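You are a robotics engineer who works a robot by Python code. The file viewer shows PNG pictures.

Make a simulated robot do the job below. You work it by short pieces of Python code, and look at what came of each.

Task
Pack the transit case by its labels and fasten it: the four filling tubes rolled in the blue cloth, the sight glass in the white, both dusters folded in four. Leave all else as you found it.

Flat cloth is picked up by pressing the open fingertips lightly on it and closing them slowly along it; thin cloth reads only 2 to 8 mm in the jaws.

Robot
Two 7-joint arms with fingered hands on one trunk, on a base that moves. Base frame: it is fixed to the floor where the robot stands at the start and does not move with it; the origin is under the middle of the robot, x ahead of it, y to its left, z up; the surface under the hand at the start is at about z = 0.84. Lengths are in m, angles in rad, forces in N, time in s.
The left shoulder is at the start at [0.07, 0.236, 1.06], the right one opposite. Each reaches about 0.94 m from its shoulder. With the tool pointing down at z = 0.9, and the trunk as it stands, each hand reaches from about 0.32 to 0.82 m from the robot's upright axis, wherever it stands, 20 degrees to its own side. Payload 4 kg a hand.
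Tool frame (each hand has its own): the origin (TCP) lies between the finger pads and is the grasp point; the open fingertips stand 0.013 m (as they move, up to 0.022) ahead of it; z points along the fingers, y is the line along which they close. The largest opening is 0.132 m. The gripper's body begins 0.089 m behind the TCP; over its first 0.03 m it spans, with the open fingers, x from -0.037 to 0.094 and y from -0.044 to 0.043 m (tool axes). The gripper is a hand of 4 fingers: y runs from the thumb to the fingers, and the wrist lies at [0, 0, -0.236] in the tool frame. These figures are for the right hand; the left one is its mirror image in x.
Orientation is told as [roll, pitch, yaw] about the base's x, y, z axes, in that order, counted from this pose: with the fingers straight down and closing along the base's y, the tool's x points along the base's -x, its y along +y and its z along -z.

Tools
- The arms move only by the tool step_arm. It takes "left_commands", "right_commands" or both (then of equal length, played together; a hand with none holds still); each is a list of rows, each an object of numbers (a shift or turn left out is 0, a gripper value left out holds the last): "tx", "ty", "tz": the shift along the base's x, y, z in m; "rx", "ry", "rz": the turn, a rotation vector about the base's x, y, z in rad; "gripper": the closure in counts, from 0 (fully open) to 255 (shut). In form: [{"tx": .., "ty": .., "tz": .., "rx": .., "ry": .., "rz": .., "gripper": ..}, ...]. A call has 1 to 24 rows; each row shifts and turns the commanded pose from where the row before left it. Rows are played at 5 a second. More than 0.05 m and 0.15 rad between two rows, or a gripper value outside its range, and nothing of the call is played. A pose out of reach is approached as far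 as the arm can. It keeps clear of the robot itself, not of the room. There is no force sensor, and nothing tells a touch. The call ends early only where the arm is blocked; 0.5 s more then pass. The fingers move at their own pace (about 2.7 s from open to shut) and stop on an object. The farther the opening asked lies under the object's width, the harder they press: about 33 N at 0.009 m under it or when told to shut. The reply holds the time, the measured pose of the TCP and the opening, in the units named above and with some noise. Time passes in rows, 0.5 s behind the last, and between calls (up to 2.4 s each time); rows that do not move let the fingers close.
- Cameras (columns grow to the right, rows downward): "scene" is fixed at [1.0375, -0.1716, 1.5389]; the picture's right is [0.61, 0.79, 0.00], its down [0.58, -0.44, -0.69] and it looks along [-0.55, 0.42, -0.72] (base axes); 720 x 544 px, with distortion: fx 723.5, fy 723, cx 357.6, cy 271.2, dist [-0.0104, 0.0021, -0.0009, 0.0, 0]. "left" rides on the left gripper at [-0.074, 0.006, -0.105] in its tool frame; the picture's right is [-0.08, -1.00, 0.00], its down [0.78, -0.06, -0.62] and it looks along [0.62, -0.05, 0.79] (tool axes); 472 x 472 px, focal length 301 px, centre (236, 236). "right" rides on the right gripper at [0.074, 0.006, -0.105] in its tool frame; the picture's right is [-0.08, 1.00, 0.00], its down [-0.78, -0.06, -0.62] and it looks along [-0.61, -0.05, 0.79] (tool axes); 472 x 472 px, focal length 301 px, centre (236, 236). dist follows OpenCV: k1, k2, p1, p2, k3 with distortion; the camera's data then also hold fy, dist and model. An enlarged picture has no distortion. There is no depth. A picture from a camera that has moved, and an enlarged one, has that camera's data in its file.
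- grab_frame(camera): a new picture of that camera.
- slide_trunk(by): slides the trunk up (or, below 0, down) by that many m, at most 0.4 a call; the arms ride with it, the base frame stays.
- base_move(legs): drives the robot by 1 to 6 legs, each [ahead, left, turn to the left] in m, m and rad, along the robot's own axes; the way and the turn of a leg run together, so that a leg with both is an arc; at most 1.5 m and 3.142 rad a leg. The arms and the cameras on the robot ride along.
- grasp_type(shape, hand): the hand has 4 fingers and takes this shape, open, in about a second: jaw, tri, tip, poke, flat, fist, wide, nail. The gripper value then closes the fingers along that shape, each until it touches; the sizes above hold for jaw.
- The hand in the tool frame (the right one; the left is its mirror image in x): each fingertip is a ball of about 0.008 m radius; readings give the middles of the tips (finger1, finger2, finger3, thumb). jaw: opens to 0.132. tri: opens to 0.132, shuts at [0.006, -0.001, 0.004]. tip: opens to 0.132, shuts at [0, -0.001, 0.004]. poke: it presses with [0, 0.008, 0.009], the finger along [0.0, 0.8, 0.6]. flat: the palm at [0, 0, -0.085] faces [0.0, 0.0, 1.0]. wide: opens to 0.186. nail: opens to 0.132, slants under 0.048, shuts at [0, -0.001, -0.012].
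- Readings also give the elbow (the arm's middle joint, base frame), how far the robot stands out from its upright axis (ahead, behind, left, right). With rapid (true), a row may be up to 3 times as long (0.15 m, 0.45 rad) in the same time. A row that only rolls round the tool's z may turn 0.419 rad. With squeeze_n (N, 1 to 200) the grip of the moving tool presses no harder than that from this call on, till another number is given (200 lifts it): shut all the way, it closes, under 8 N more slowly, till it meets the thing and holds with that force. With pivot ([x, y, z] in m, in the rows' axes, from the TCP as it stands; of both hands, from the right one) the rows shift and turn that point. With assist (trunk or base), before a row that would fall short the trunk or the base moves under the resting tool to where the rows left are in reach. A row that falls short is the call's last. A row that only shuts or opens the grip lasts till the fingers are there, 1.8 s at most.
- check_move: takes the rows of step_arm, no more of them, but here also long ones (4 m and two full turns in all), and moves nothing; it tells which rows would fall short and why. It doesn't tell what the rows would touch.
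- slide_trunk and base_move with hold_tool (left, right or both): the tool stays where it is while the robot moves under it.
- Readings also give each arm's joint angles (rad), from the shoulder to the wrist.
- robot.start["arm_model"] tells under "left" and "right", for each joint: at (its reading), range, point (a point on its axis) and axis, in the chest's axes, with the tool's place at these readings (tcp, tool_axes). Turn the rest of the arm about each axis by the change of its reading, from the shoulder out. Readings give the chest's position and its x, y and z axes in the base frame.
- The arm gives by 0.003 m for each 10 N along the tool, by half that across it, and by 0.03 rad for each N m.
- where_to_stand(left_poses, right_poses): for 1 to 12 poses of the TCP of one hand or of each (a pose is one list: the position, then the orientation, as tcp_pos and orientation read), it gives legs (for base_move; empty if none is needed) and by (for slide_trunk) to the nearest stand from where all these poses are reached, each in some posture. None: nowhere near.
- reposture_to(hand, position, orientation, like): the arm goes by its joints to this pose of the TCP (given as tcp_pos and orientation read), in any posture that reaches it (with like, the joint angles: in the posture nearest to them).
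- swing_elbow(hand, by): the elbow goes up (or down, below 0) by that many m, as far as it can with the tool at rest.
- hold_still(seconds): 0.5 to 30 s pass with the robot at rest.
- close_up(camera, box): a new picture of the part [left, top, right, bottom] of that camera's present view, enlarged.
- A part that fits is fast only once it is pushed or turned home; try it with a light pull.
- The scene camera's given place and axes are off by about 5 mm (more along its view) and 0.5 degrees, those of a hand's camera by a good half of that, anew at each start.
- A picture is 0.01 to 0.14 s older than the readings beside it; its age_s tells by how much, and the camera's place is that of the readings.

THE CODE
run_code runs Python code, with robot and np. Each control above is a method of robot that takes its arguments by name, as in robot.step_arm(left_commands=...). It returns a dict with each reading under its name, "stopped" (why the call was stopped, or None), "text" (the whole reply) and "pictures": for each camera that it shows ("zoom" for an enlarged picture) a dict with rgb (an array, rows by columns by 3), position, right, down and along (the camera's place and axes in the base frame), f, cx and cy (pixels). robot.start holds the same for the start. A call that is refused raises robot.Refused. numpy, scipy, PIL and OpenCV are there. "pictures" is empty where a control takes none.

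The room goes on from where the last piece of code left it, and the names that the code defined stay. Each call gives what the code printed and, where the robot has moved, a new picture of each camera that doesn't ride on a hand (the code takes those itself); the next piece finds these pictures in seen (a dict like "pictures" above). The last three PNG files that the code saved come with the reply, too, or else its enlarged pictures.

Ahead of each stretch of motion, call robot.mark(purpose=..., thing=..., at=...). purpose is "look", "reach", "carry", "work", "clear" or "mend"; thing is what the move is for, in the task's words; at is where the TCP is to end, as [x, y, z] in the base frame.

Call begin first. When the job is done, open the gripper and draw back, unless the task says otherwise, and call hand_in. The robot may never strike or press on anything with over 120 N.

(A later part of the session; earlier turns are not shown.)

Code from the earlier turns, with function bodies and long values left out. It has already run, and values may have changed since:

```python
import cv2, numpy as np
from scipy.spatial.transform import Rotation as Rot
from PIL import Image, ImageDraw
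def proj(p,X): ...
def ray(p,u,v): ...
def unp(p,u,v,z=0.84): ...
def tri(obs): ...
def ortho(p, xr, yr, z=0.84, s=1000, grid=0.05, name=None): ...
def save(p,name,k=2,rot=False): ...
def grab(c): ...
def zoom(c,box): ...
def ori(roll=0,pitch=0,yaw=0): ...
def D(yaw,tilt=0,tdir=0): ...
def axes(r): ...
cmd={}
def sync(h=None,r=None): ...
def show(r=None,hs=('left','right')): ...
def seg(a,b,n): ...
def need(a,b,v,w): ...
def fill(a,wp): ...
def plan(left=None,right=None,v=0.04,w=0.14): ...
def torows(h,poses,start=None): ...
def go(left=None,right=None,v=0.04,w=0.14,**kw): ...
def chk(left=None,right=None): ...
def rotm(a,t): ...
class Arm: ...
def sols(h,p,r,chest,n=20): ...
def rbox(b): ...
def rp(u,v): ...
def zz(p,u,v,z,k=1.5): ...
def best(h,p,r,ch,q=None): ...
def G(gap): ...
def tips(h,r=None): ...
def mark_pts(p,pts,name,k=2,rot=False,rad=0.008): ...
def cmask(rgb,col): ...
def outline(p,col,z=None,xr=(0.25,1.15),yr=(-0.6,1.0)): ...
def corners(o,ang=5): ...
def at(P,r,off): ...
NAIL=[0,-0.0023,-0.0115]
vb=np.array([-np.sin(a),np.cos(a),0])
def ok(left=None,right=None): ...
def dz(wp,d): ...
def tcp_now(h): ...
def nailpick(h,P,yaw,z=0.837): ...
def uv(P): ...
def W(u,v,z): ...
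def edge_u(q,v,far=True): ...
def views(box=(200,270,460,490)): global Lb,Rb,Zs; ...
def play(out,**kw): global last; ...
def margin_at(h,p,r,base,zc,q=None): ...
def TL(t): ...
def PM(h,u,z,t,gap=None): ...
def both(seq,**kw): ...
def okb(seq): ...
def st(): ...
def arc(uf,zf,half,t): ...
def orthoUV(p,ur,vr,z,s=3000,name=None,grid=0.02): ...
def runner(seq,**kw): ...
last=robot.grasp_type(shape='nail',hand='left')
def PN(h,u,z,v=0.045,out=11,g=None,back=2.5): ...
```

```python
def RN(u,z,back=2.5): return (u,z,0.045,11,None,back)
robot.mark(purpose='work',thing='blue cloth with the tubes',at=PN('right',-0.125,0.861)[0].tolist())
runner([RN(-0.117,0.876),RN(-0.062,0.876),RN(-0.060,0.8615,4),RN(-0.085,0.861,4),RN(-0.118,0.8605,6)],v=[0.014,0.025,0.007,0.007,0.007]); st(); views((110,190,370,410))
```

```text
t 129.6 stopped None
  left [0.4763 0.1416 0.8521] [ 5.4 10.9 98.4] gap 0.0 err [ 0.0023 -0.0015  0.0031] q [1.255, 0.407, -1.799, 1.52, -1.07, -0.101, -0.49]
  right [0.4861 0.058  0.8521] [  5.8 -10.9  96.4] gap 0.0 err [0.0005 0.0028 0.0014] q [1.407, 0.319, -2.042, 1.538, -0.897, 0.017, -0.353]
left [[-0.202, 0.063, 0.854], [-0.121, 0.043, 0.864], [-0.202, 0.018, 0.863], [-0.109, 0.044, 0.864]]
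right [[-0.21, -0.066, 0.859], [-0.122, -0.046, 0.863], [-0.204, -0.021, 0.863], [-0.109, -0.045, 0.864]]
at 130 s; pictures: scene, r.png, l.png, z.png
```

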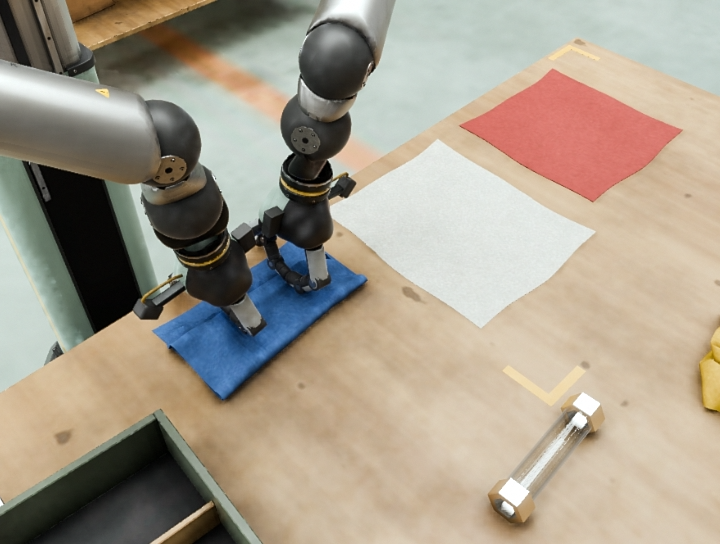

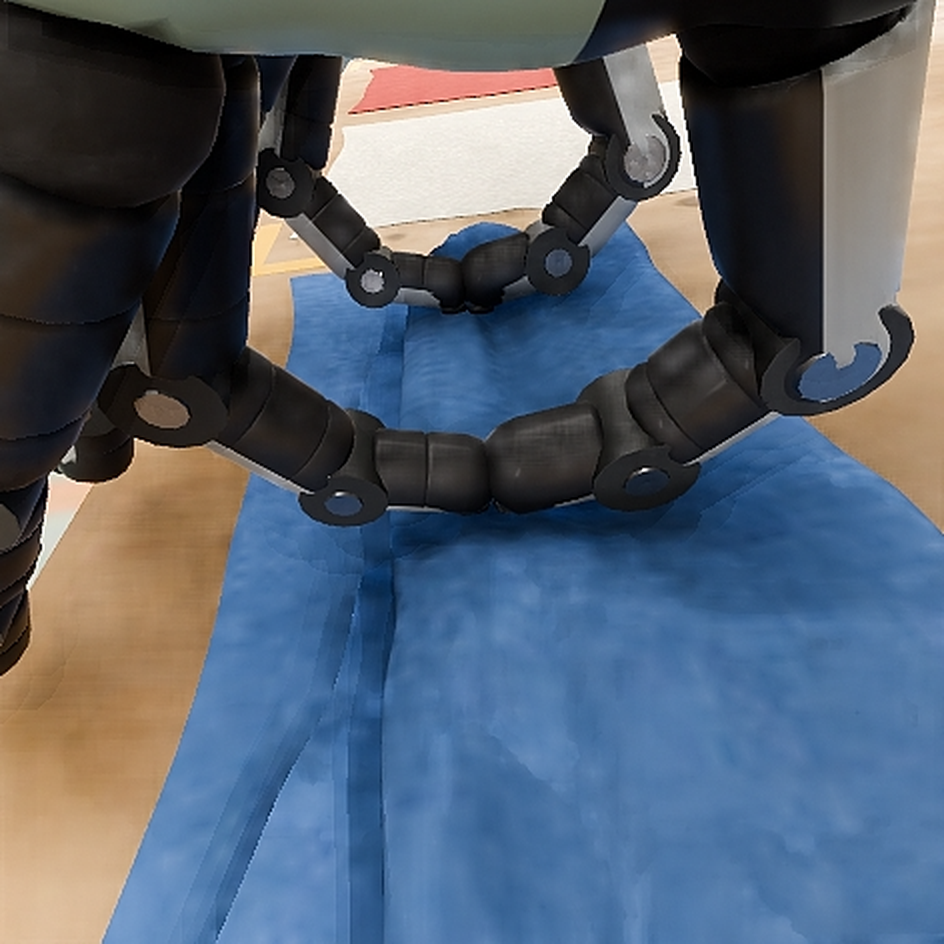

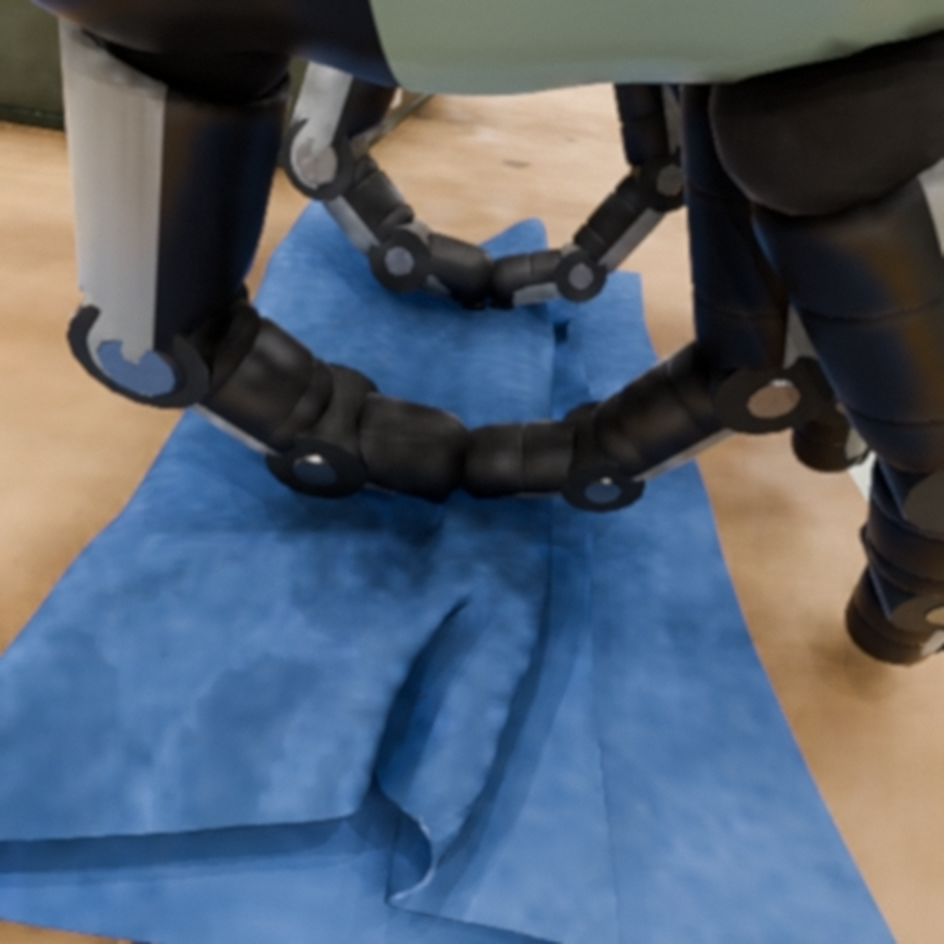

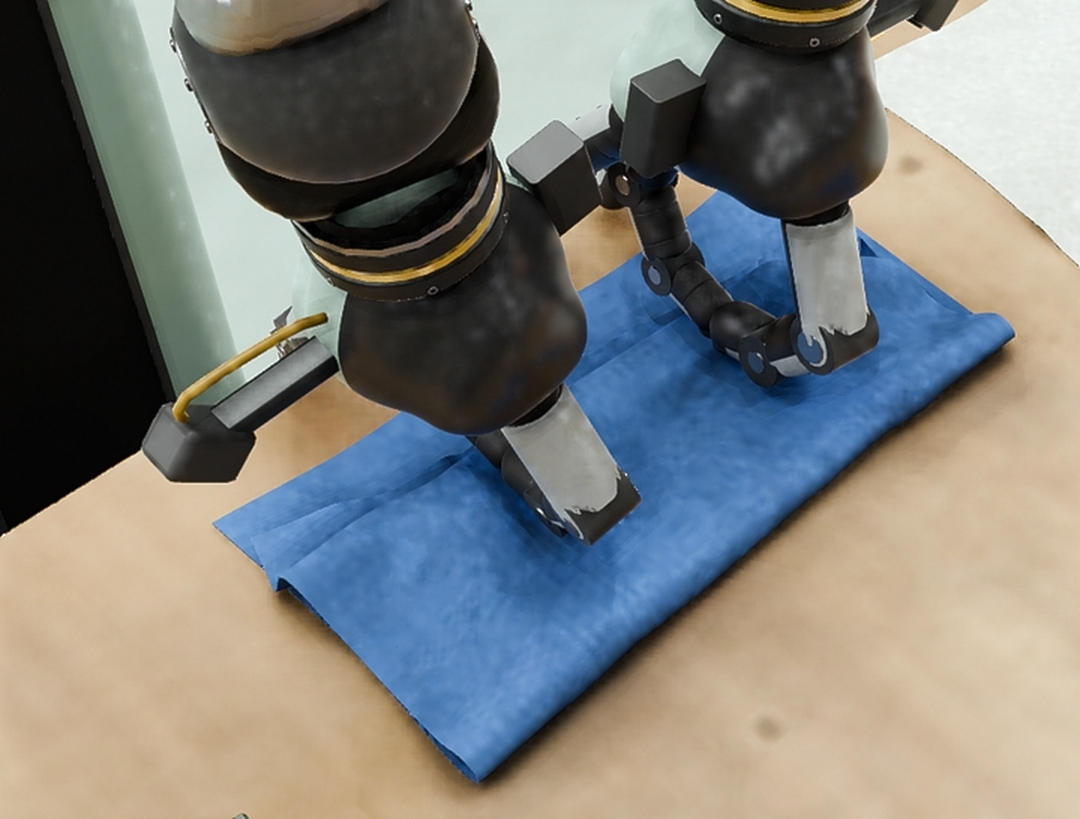

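```python
robot.mark(purpose='work',thing='blue cloth with the tubes',at=PN('right',-0.05,0.861)[0].tolist())
runner([RN(-0.09,0.8615,4),RN(-0.052,0.8615,3)],v=0.007); st(); views((110,190,370,410))
```

```text
t 132.3 stopped None
  left [0.5401 0.1519 0.852 ] [ 3.2 11.1 98.4] gap 0.0 err [0.0001 0.0001 0.0022] q [1.281, 0.328, -1.799, 1.297, -1.058, -0.026, -0.607]
  right [0.5505 0.0655 0.8535] [  3.3 -11.   97. ] gap 0.0 err [-0.0011  0.0016  0.002 ] q [1.415, 0.251, -2.044, 1.323, -0.892, 0.106, -0.461]
left [[-0.138, 0.065, 0.851], [-0.059, 0.045, 0.863], [-0.138, 0.02, 0.86], [-0.045, 0.046, 0.864]]
right [[-0.146, -0.068, 0.857], [-0.059, -0.047, 0.865], [-0.145, -0.022, 0.866], [-0.045, -0.046, 0.865]]
at 132 s; pictures: scene, r.png, l.png, z.png
```

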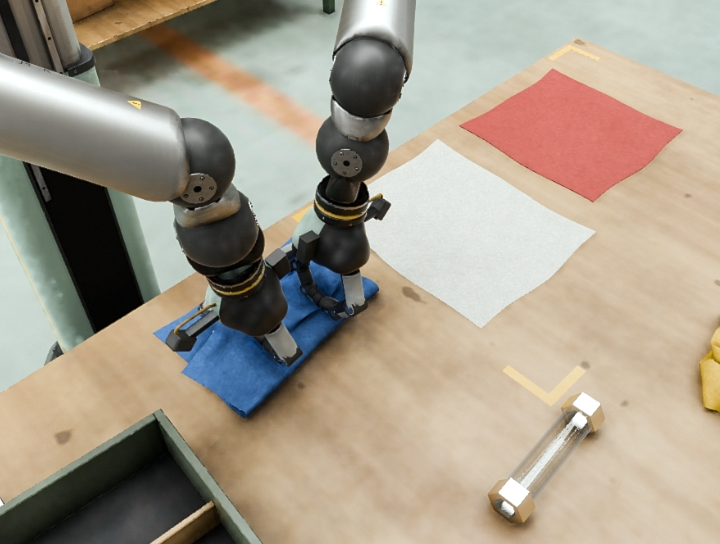

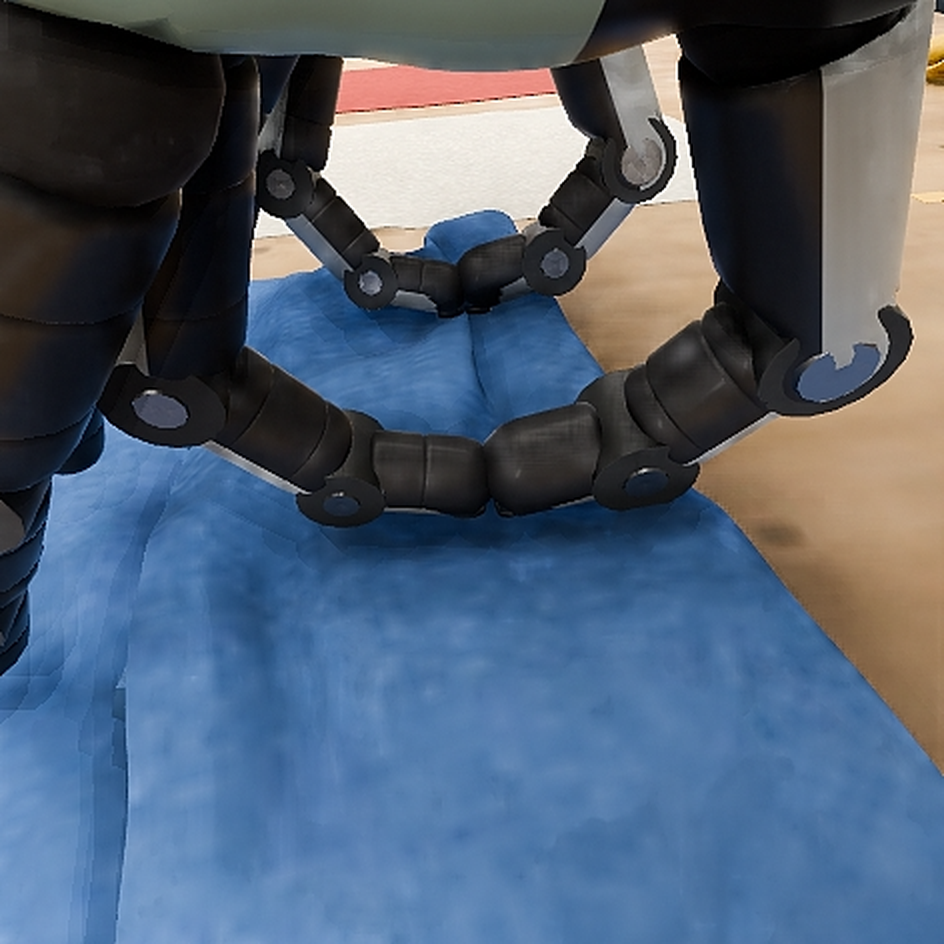

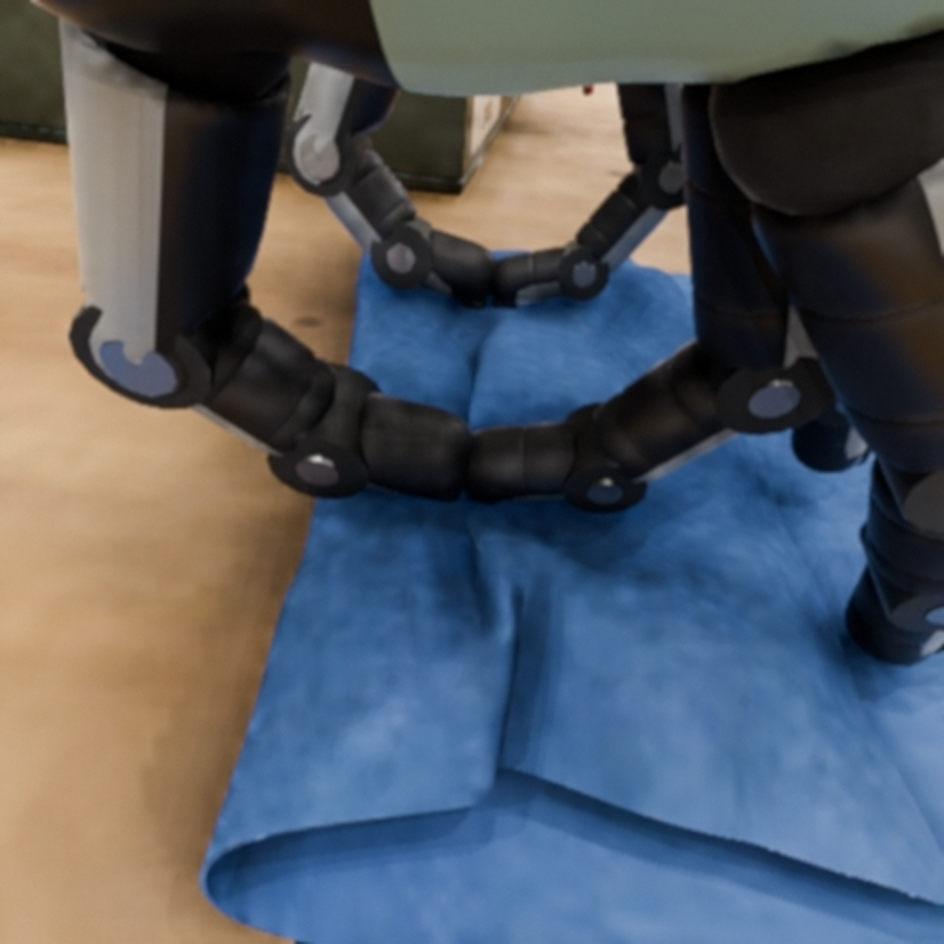

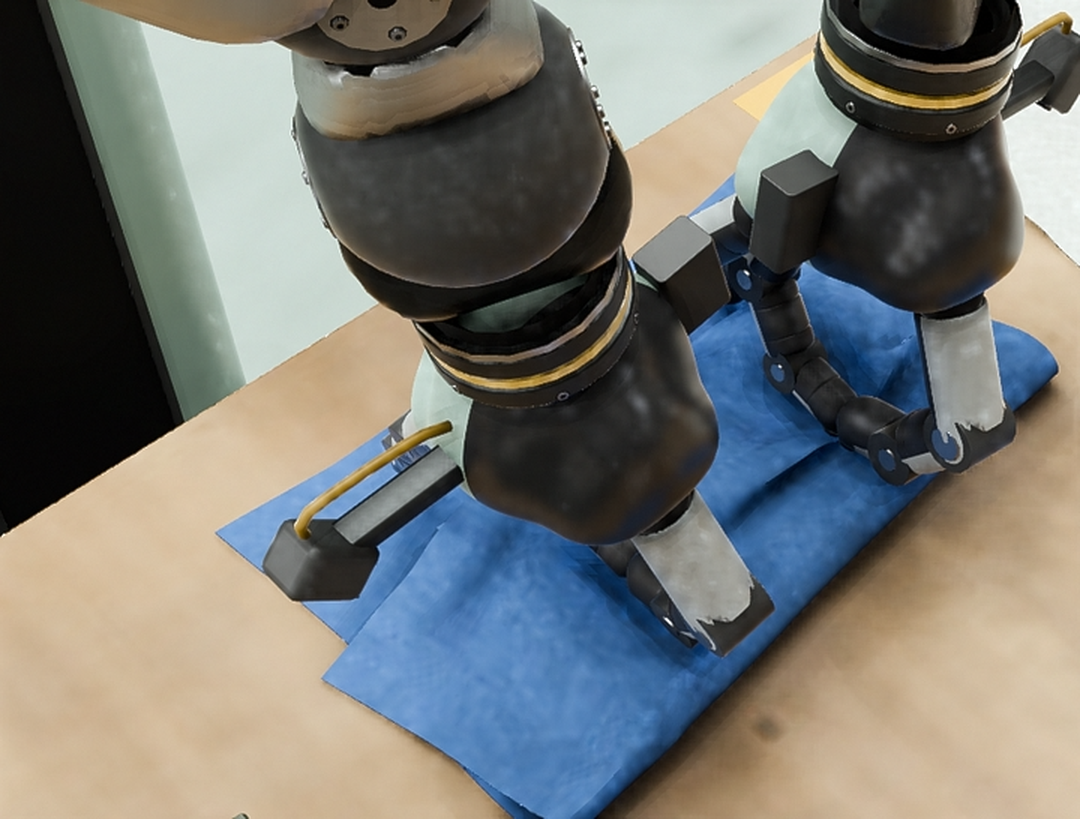

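```python
def enh(im):
    g=cv2.cvtColor(im,cv2.COLOR_RGB2GRAY); return cv2.createCLAHE(4.0,(3,3)).apply(g)
Rb=grab('right'); Lb=grab('left')
a=orthoUV(Rb,(-0.2,0.02),(-0.14,0.14),0.845,s=3000); b=orthoUV(Lb,(-0.2,0.02),(-0.14,0.14),0.845,s=3000)
Image.fromarray(np.hstack([b,a])).save('a.png')
z=zoom('scene',(140,290,320,430)); save(z,'z.png',k=1.5)
Image.fromarray(np.hstack([enh(Lb['rgb']),enh(Rb['rgb'])])[::-1,::-1]).resize((1888,944)).save('e.png')
```

```text
at 132 s; pictures: a.png, z.png, e.png
```

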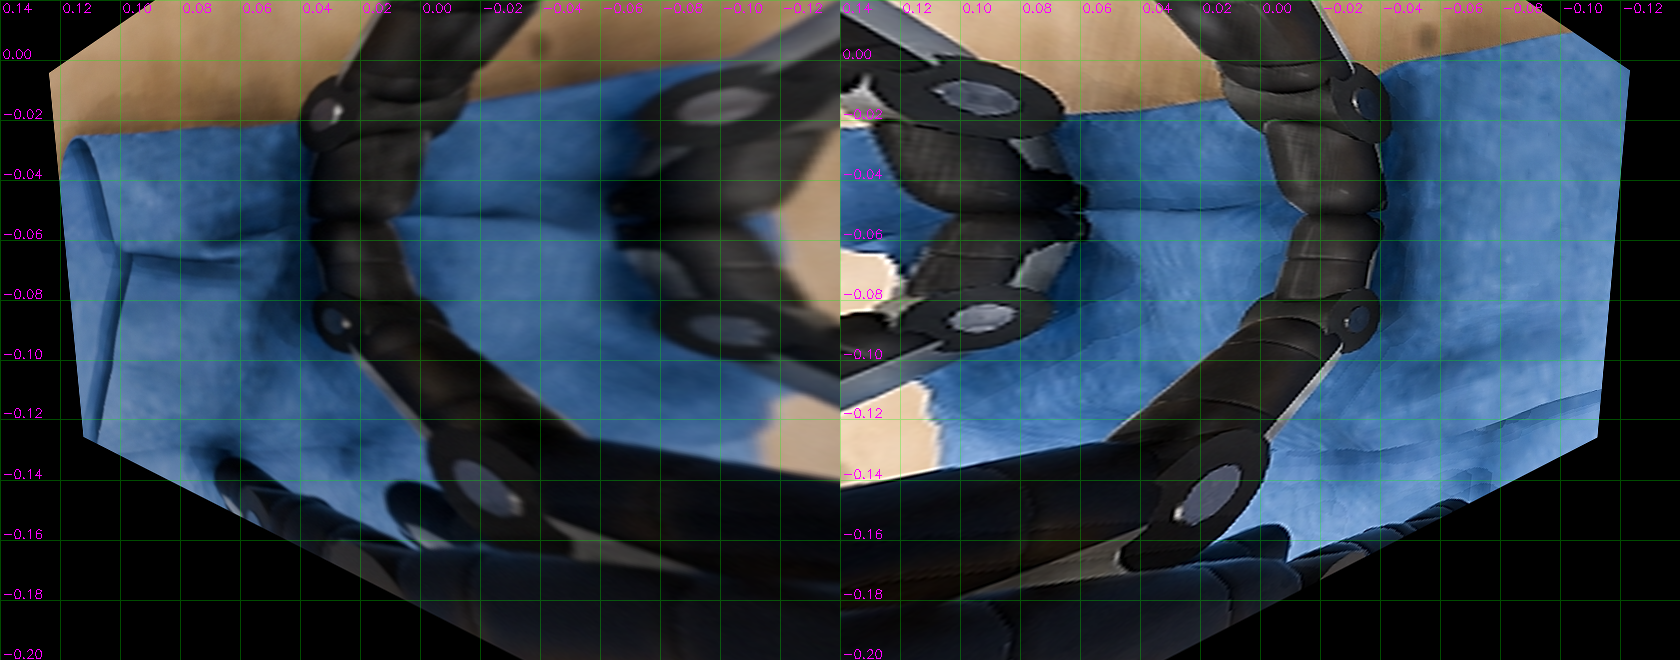

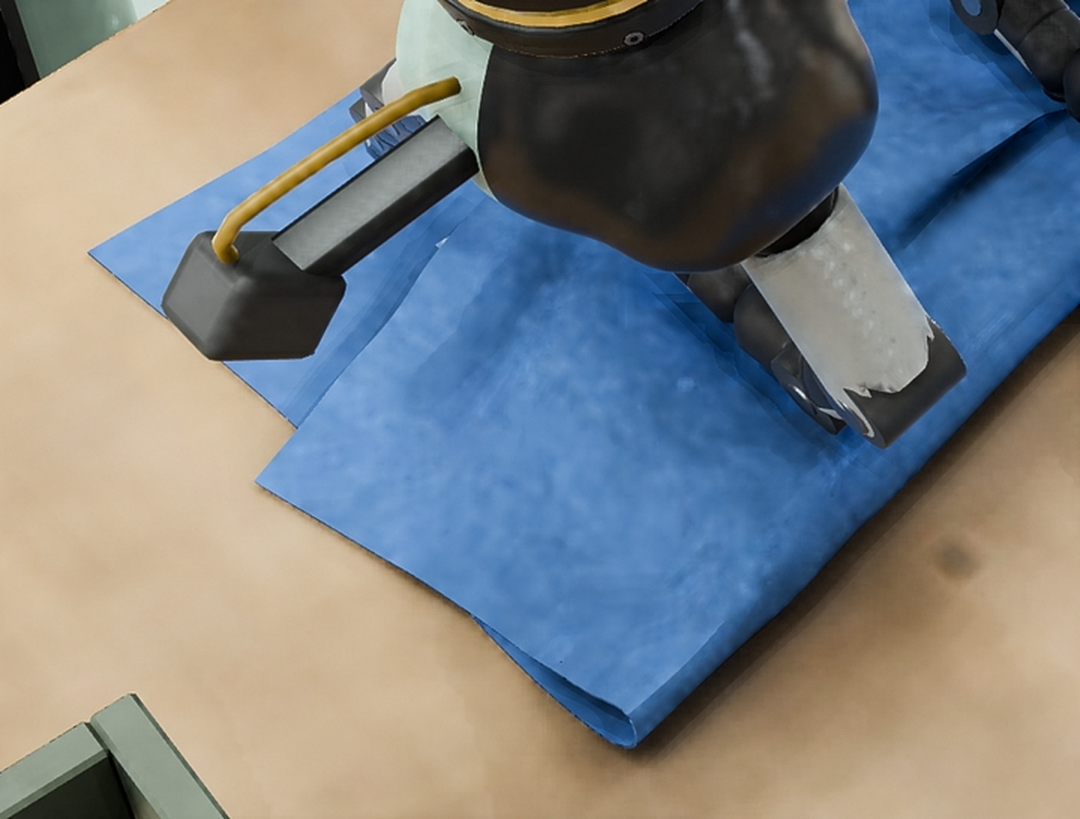

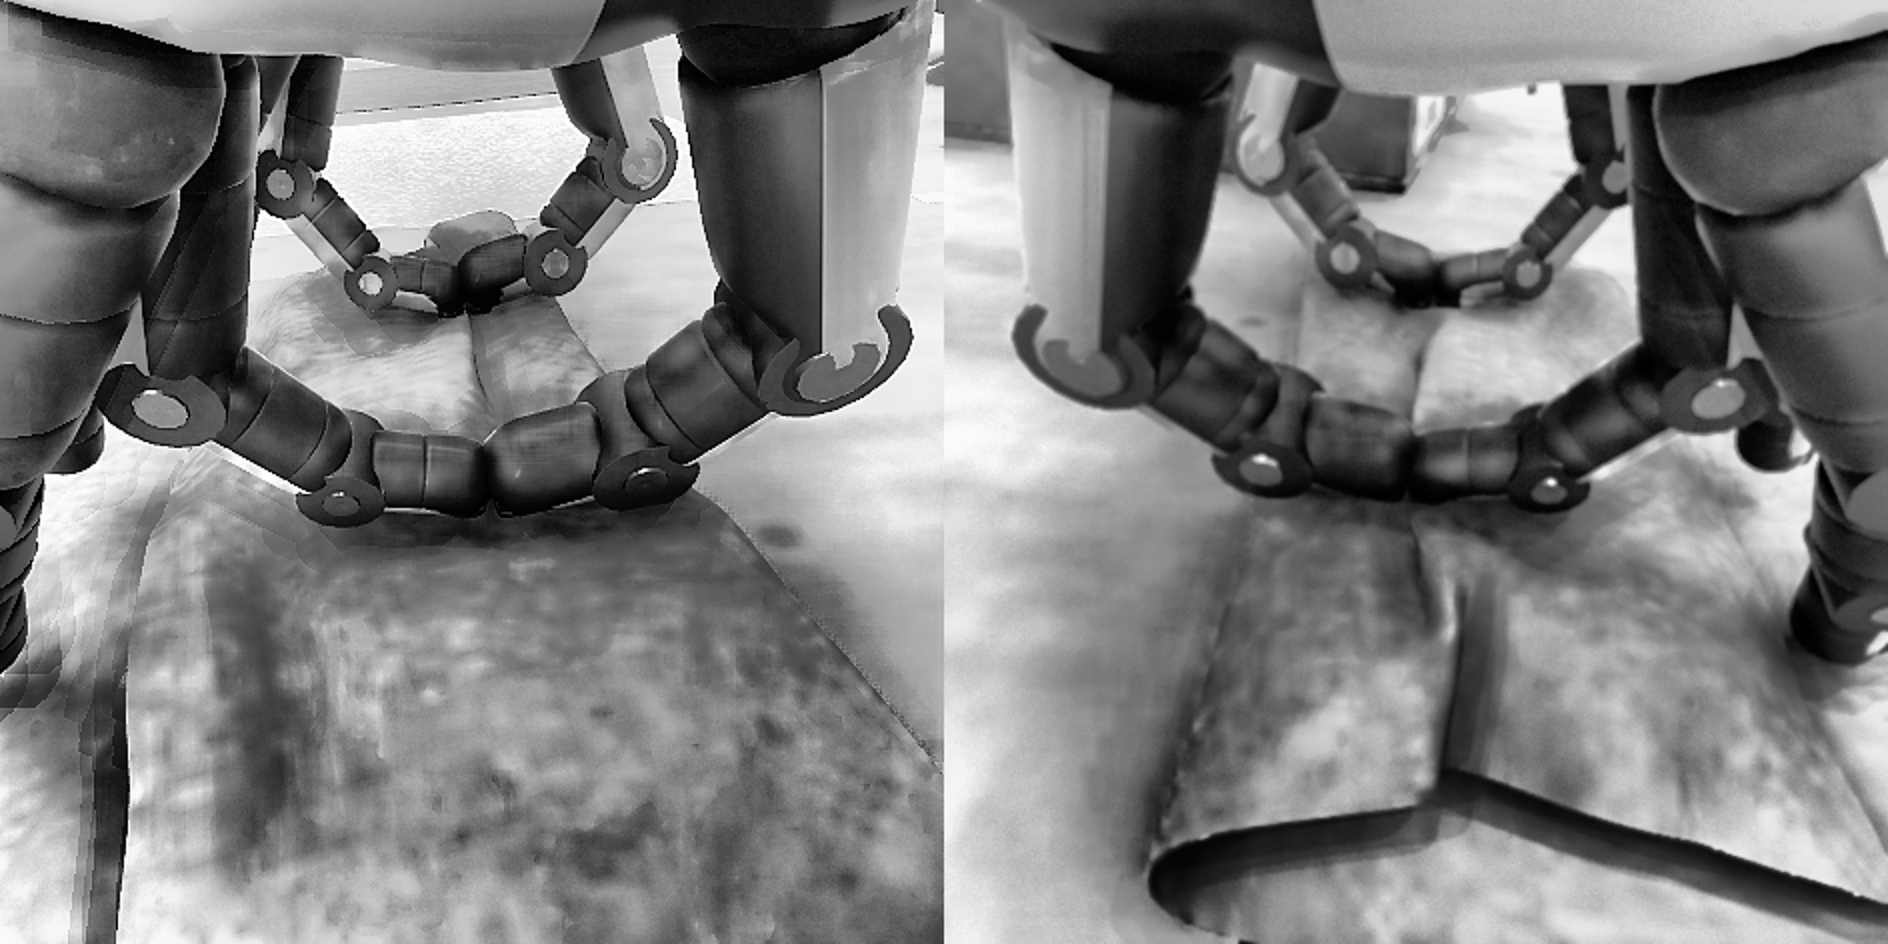

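```python
def PF(h,u,z,gap=None,v=0.053,out=7,lean=13,off=(0,0.050,0.006)):
    s=1 if h=='left' else -1
    r=Rot.from_rotvec(-vb*np.radians(lean))*D(97.5,out,97.5-s*180 if s>0 else 97.5)
    if h=='right': v=v+0.002
    return (at(W(u,s*v,z),r,off),r,None if gap is None else G(gap))
seq=[(-0.14,0.875,0.09),(-0.142,0.853),(-0.08,0.853)]
print(ok([PF('left',*s) for s in seq],[PF('right',*s) for s in seq]))
robot.mark(purpose='work',thing='blue cloth with the tubes',at=PF('right',-0.08,0.853)[0].tolist())
go([(cmd['left'][0]+[0,0,0.018],),PF('left',-0.144,0.878,0.09)],[(cmd['right'][0]+[0,0,0.018],),PF('right',-0.144,0.878,0.09)],v=[0.01,0.005]); st(); print(last['right_fingertips']); views((110,190,370,410))
```

```text
True
t 135.5 stopped None
  left [0.4969 0.1572 0.8953] [-13.1   7.2  95.6] gap 0.0341 err [-0.0003  0.      0.0002] q [1.34, 0.48, -1.84, 1.81, -1.045, -0.466, -0.354]
  right [0.5123 0.0507 0.897 ] [-13.4  -7.1  99. ] gap 0.0453 err [0.0008 0.0021 0.0019] q [1.51, 0.365, -2.072, 1.806, -0.899, -0.38, -0.22]
left [[-0.197, 0.079, 0.88], [-0.127, 0.055, 0.898], [-0.199, 0.034, 0.887], [-0.071, 0.055, 0.914]]
right [[-0.196, -0.078, 0.882], [-0.125, -0.055, 0.9], [-0.199, -0.032, 0.888], [-0.065, -0.056, 0.918]]
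[[0.023, 0.101, -0.0114], [-0.0001, 0.028, -0.0096], [-0.0234, 0.1032, -0.012], [0.0001, -0.0348, -0.0131]]
at 137 s; pictures: scene, r.png, l.png, z.png
```

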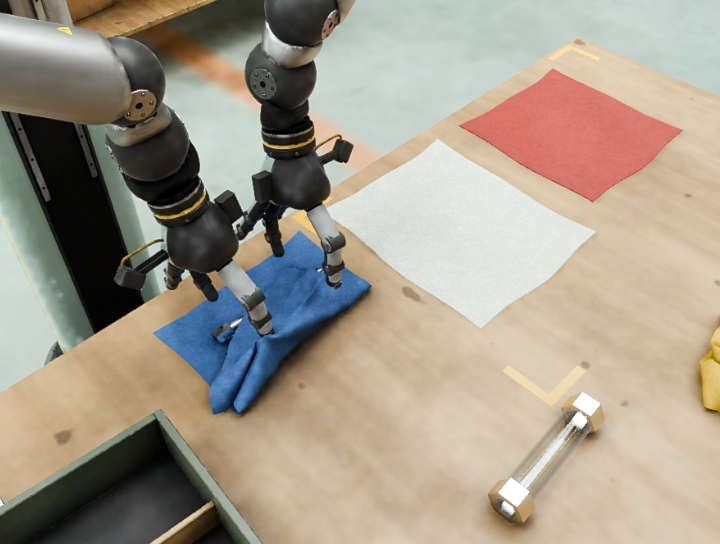

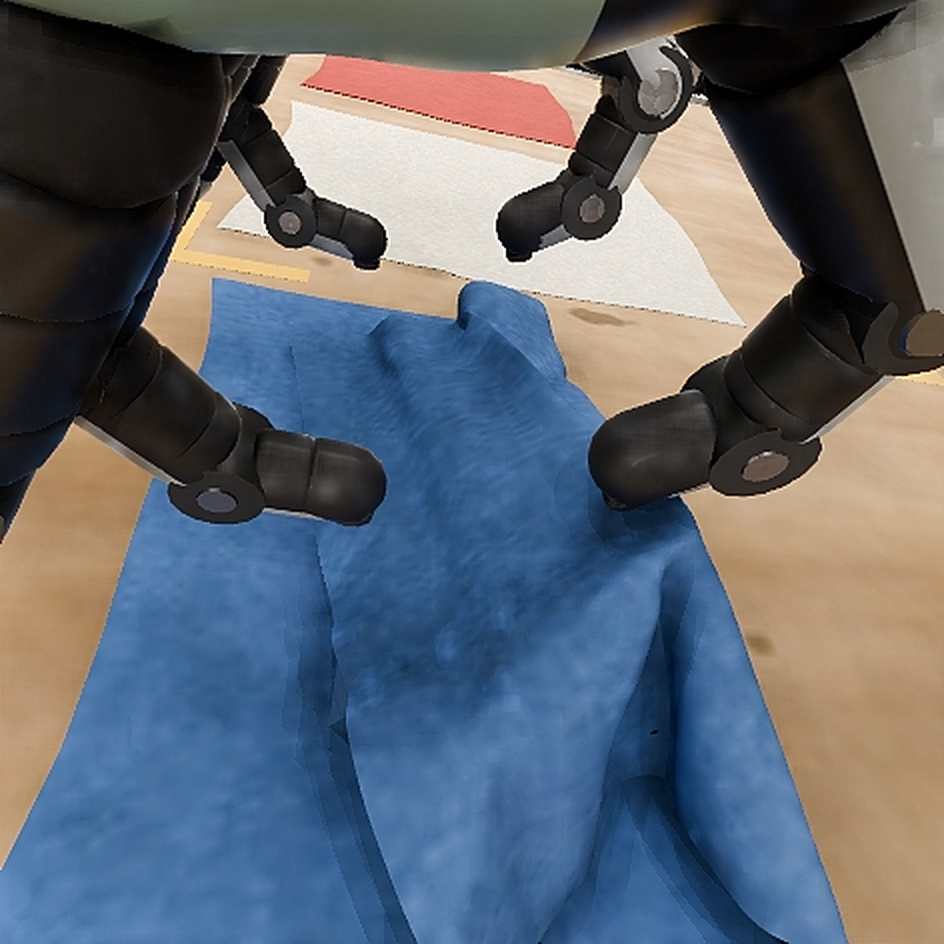

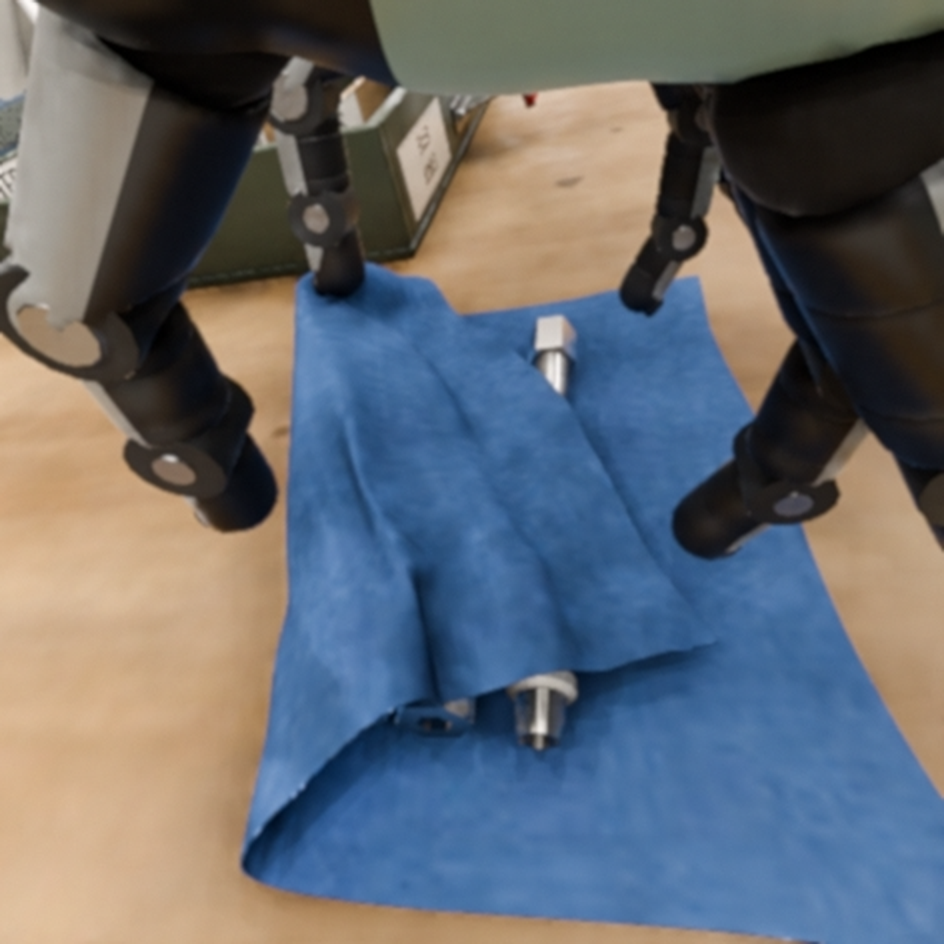

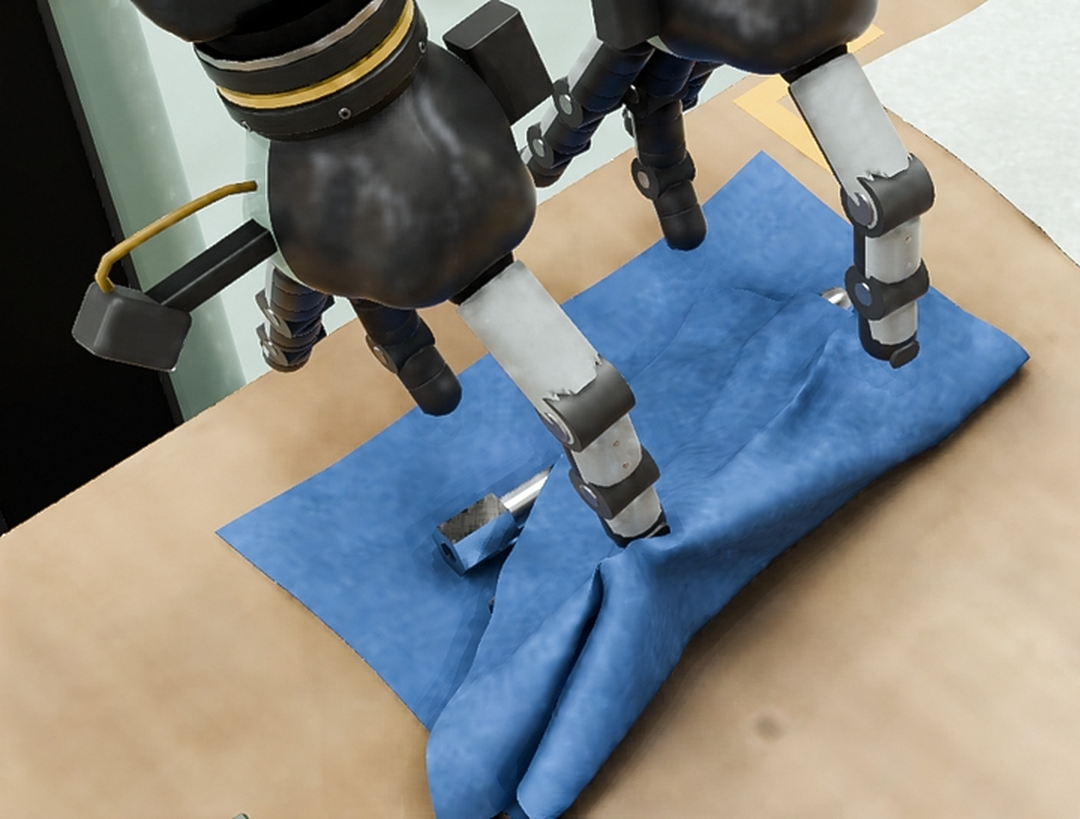

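```python
Rb=grab('right'); save(Rb,'r.png',rot=True)
z=zoom('scene',(235,305,305,358)); save(z,'z.png',k=1.5)
z=zoom('left',rbox((250,190,430,370))); save(z,'l.png',rot=True)
```

```text
at 137 s; pictures: r.png, z.png, l.png
```

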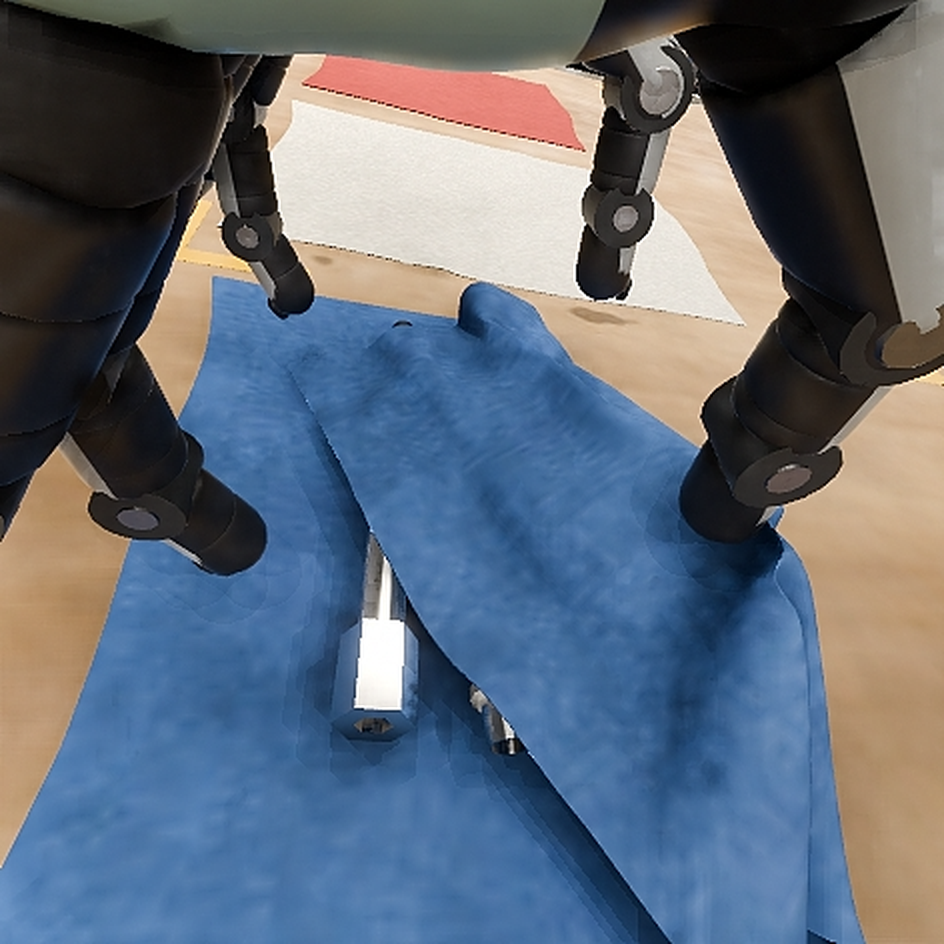

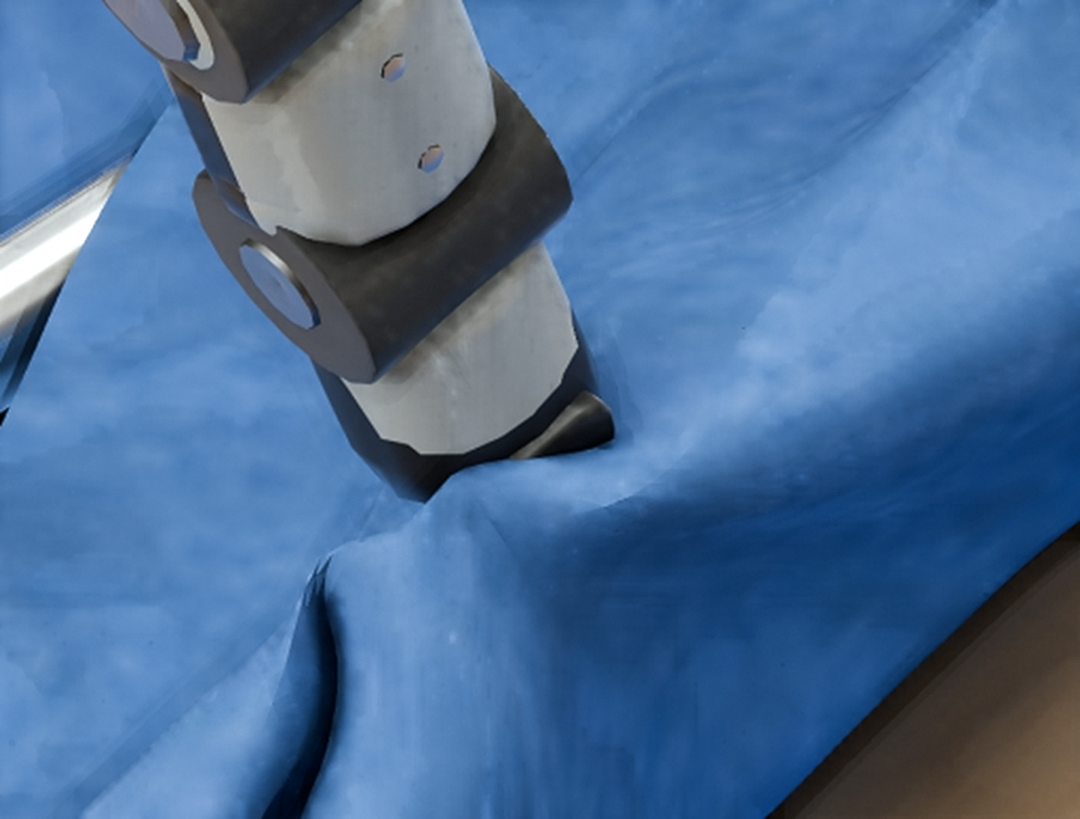

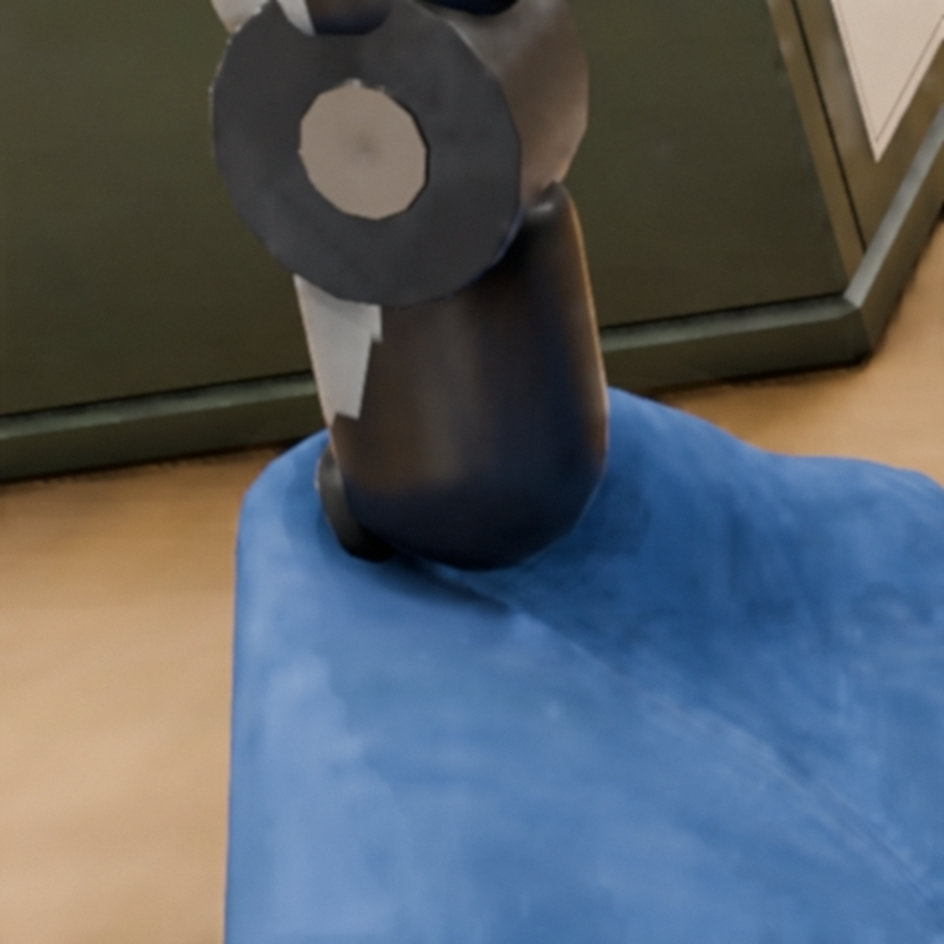

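```python
Lb=grab('left')
print('R near',uv(unp(Rb,*rp(374,725),0.848)),'2nd',uv(unp(Rb,*rp(508,747),0.848)))
print('L near',uv(unp(Lb,*rp(540,743),0.848)),'2nd',uv(unp(Lb,*rp(432,722),0.848)),'corner',uv(unp(Lb,*rp(715,640),0.841)),'fold',uv(unp(Lb,*rp(243,865),0.845)))
z=zoom('scene',(130,215,410,435)); orthoUV(z,(-0.22,0.06),(-0.18,0.16),0.848,name='a.png'); save(z,'z.png',k=1.5)
def tri_tool(h,other,uvA,uvB): pass
```

```text
R near [-0.1104 -0.0823] 2nd [-0.0789 -0.0871]
L near [-0.104   0.0875] 2nd [-0.0779  0.0822] corner [-0.1476  0.0598] fold [-0.0369  0.1121]
at 137 s; pictures: a.png, z.png
```

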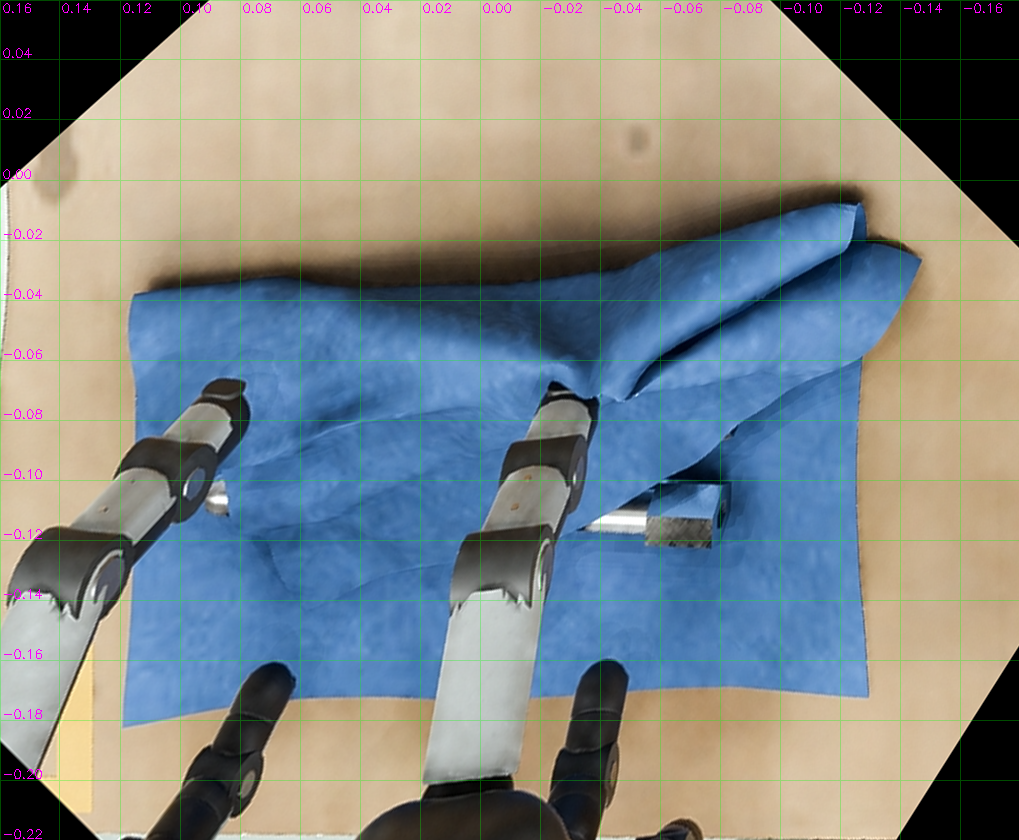

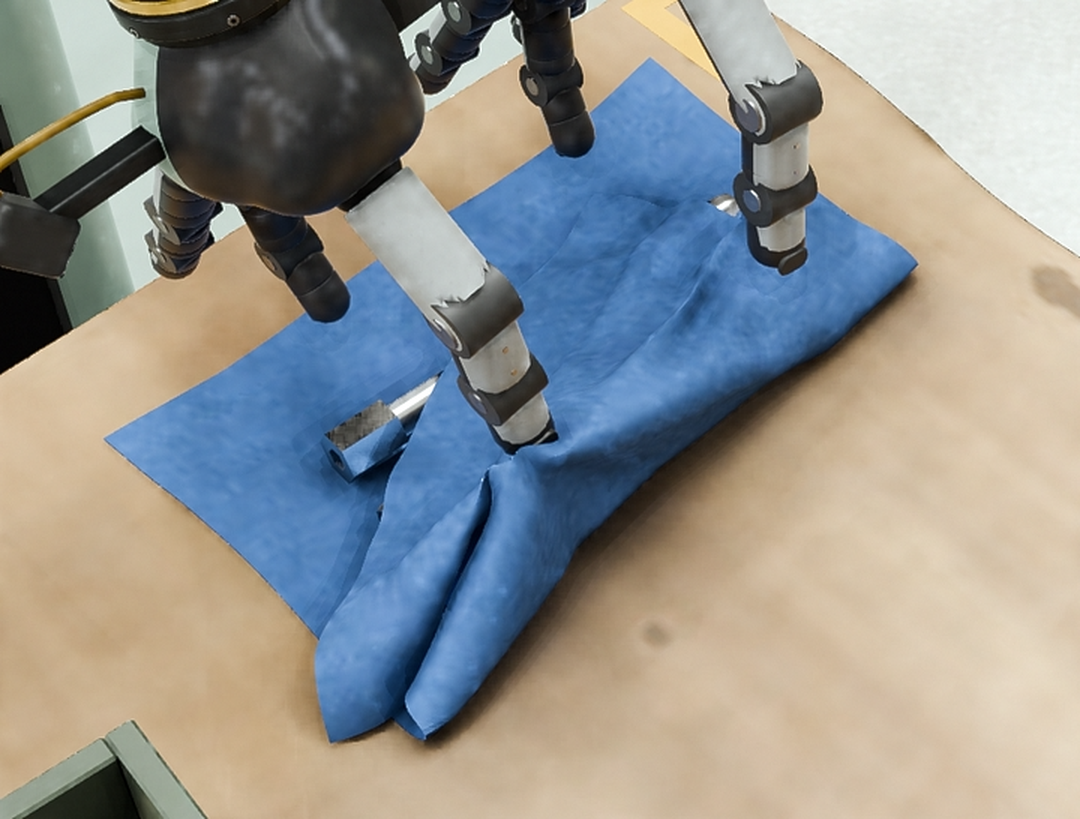

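```python
rr=D(97.5,7,97.5)
TH=[0,-0.025,-0.013]
w=[(at(W(-0.05,-0.054,0.895),rr,TH),rr,G(0.03)),(at(W(-0.075,-0.05,0.875),rr,TH),),(at(W(-0.105,-0.046,0.873),rr,TH),)]
print(ok(right=w))
robot.mark(purpose='mend',thing='blue cloth',at=w[-1][0].tolist())
go(right=w,v=[0.004,0.007,0.008],squeeze_n=20); st(); views((110,190,400,430))
```

```text
True
t 140.1 stopped None
  left [0.497  0.1569 0.8953] [-13.    7.2  95.6] gap 0.0905 err [-0.0002 -0.0003  0.0002] q [1.34, 0.48, -1.84, 1.808, -1.045, -0.466, -0.353]
  right [0.4762 0.0575 0.859 ] [-0.1 -7.  97.6] gap 0.0302 err [-0.0007  0.002  -0.0011] q [1.435, 0.3, -2.061, 1.655, -0.929, -0.147, -0.251]
left [[-0.197, 0.078, 0.88], [-0.147, 0.053, 0.878], [-0.199, 0.033, 0.887], [-0.042, 0.052, 0.904]]
right [[-0.234, -0.067, 0.868], [-0.152, -0.044, 0.87], [-0.231, -0.021, 0.873], [-0.106, -0.044, 0.872]]
at 140 s; pictures: scene, r.png, l.png, z.png
```

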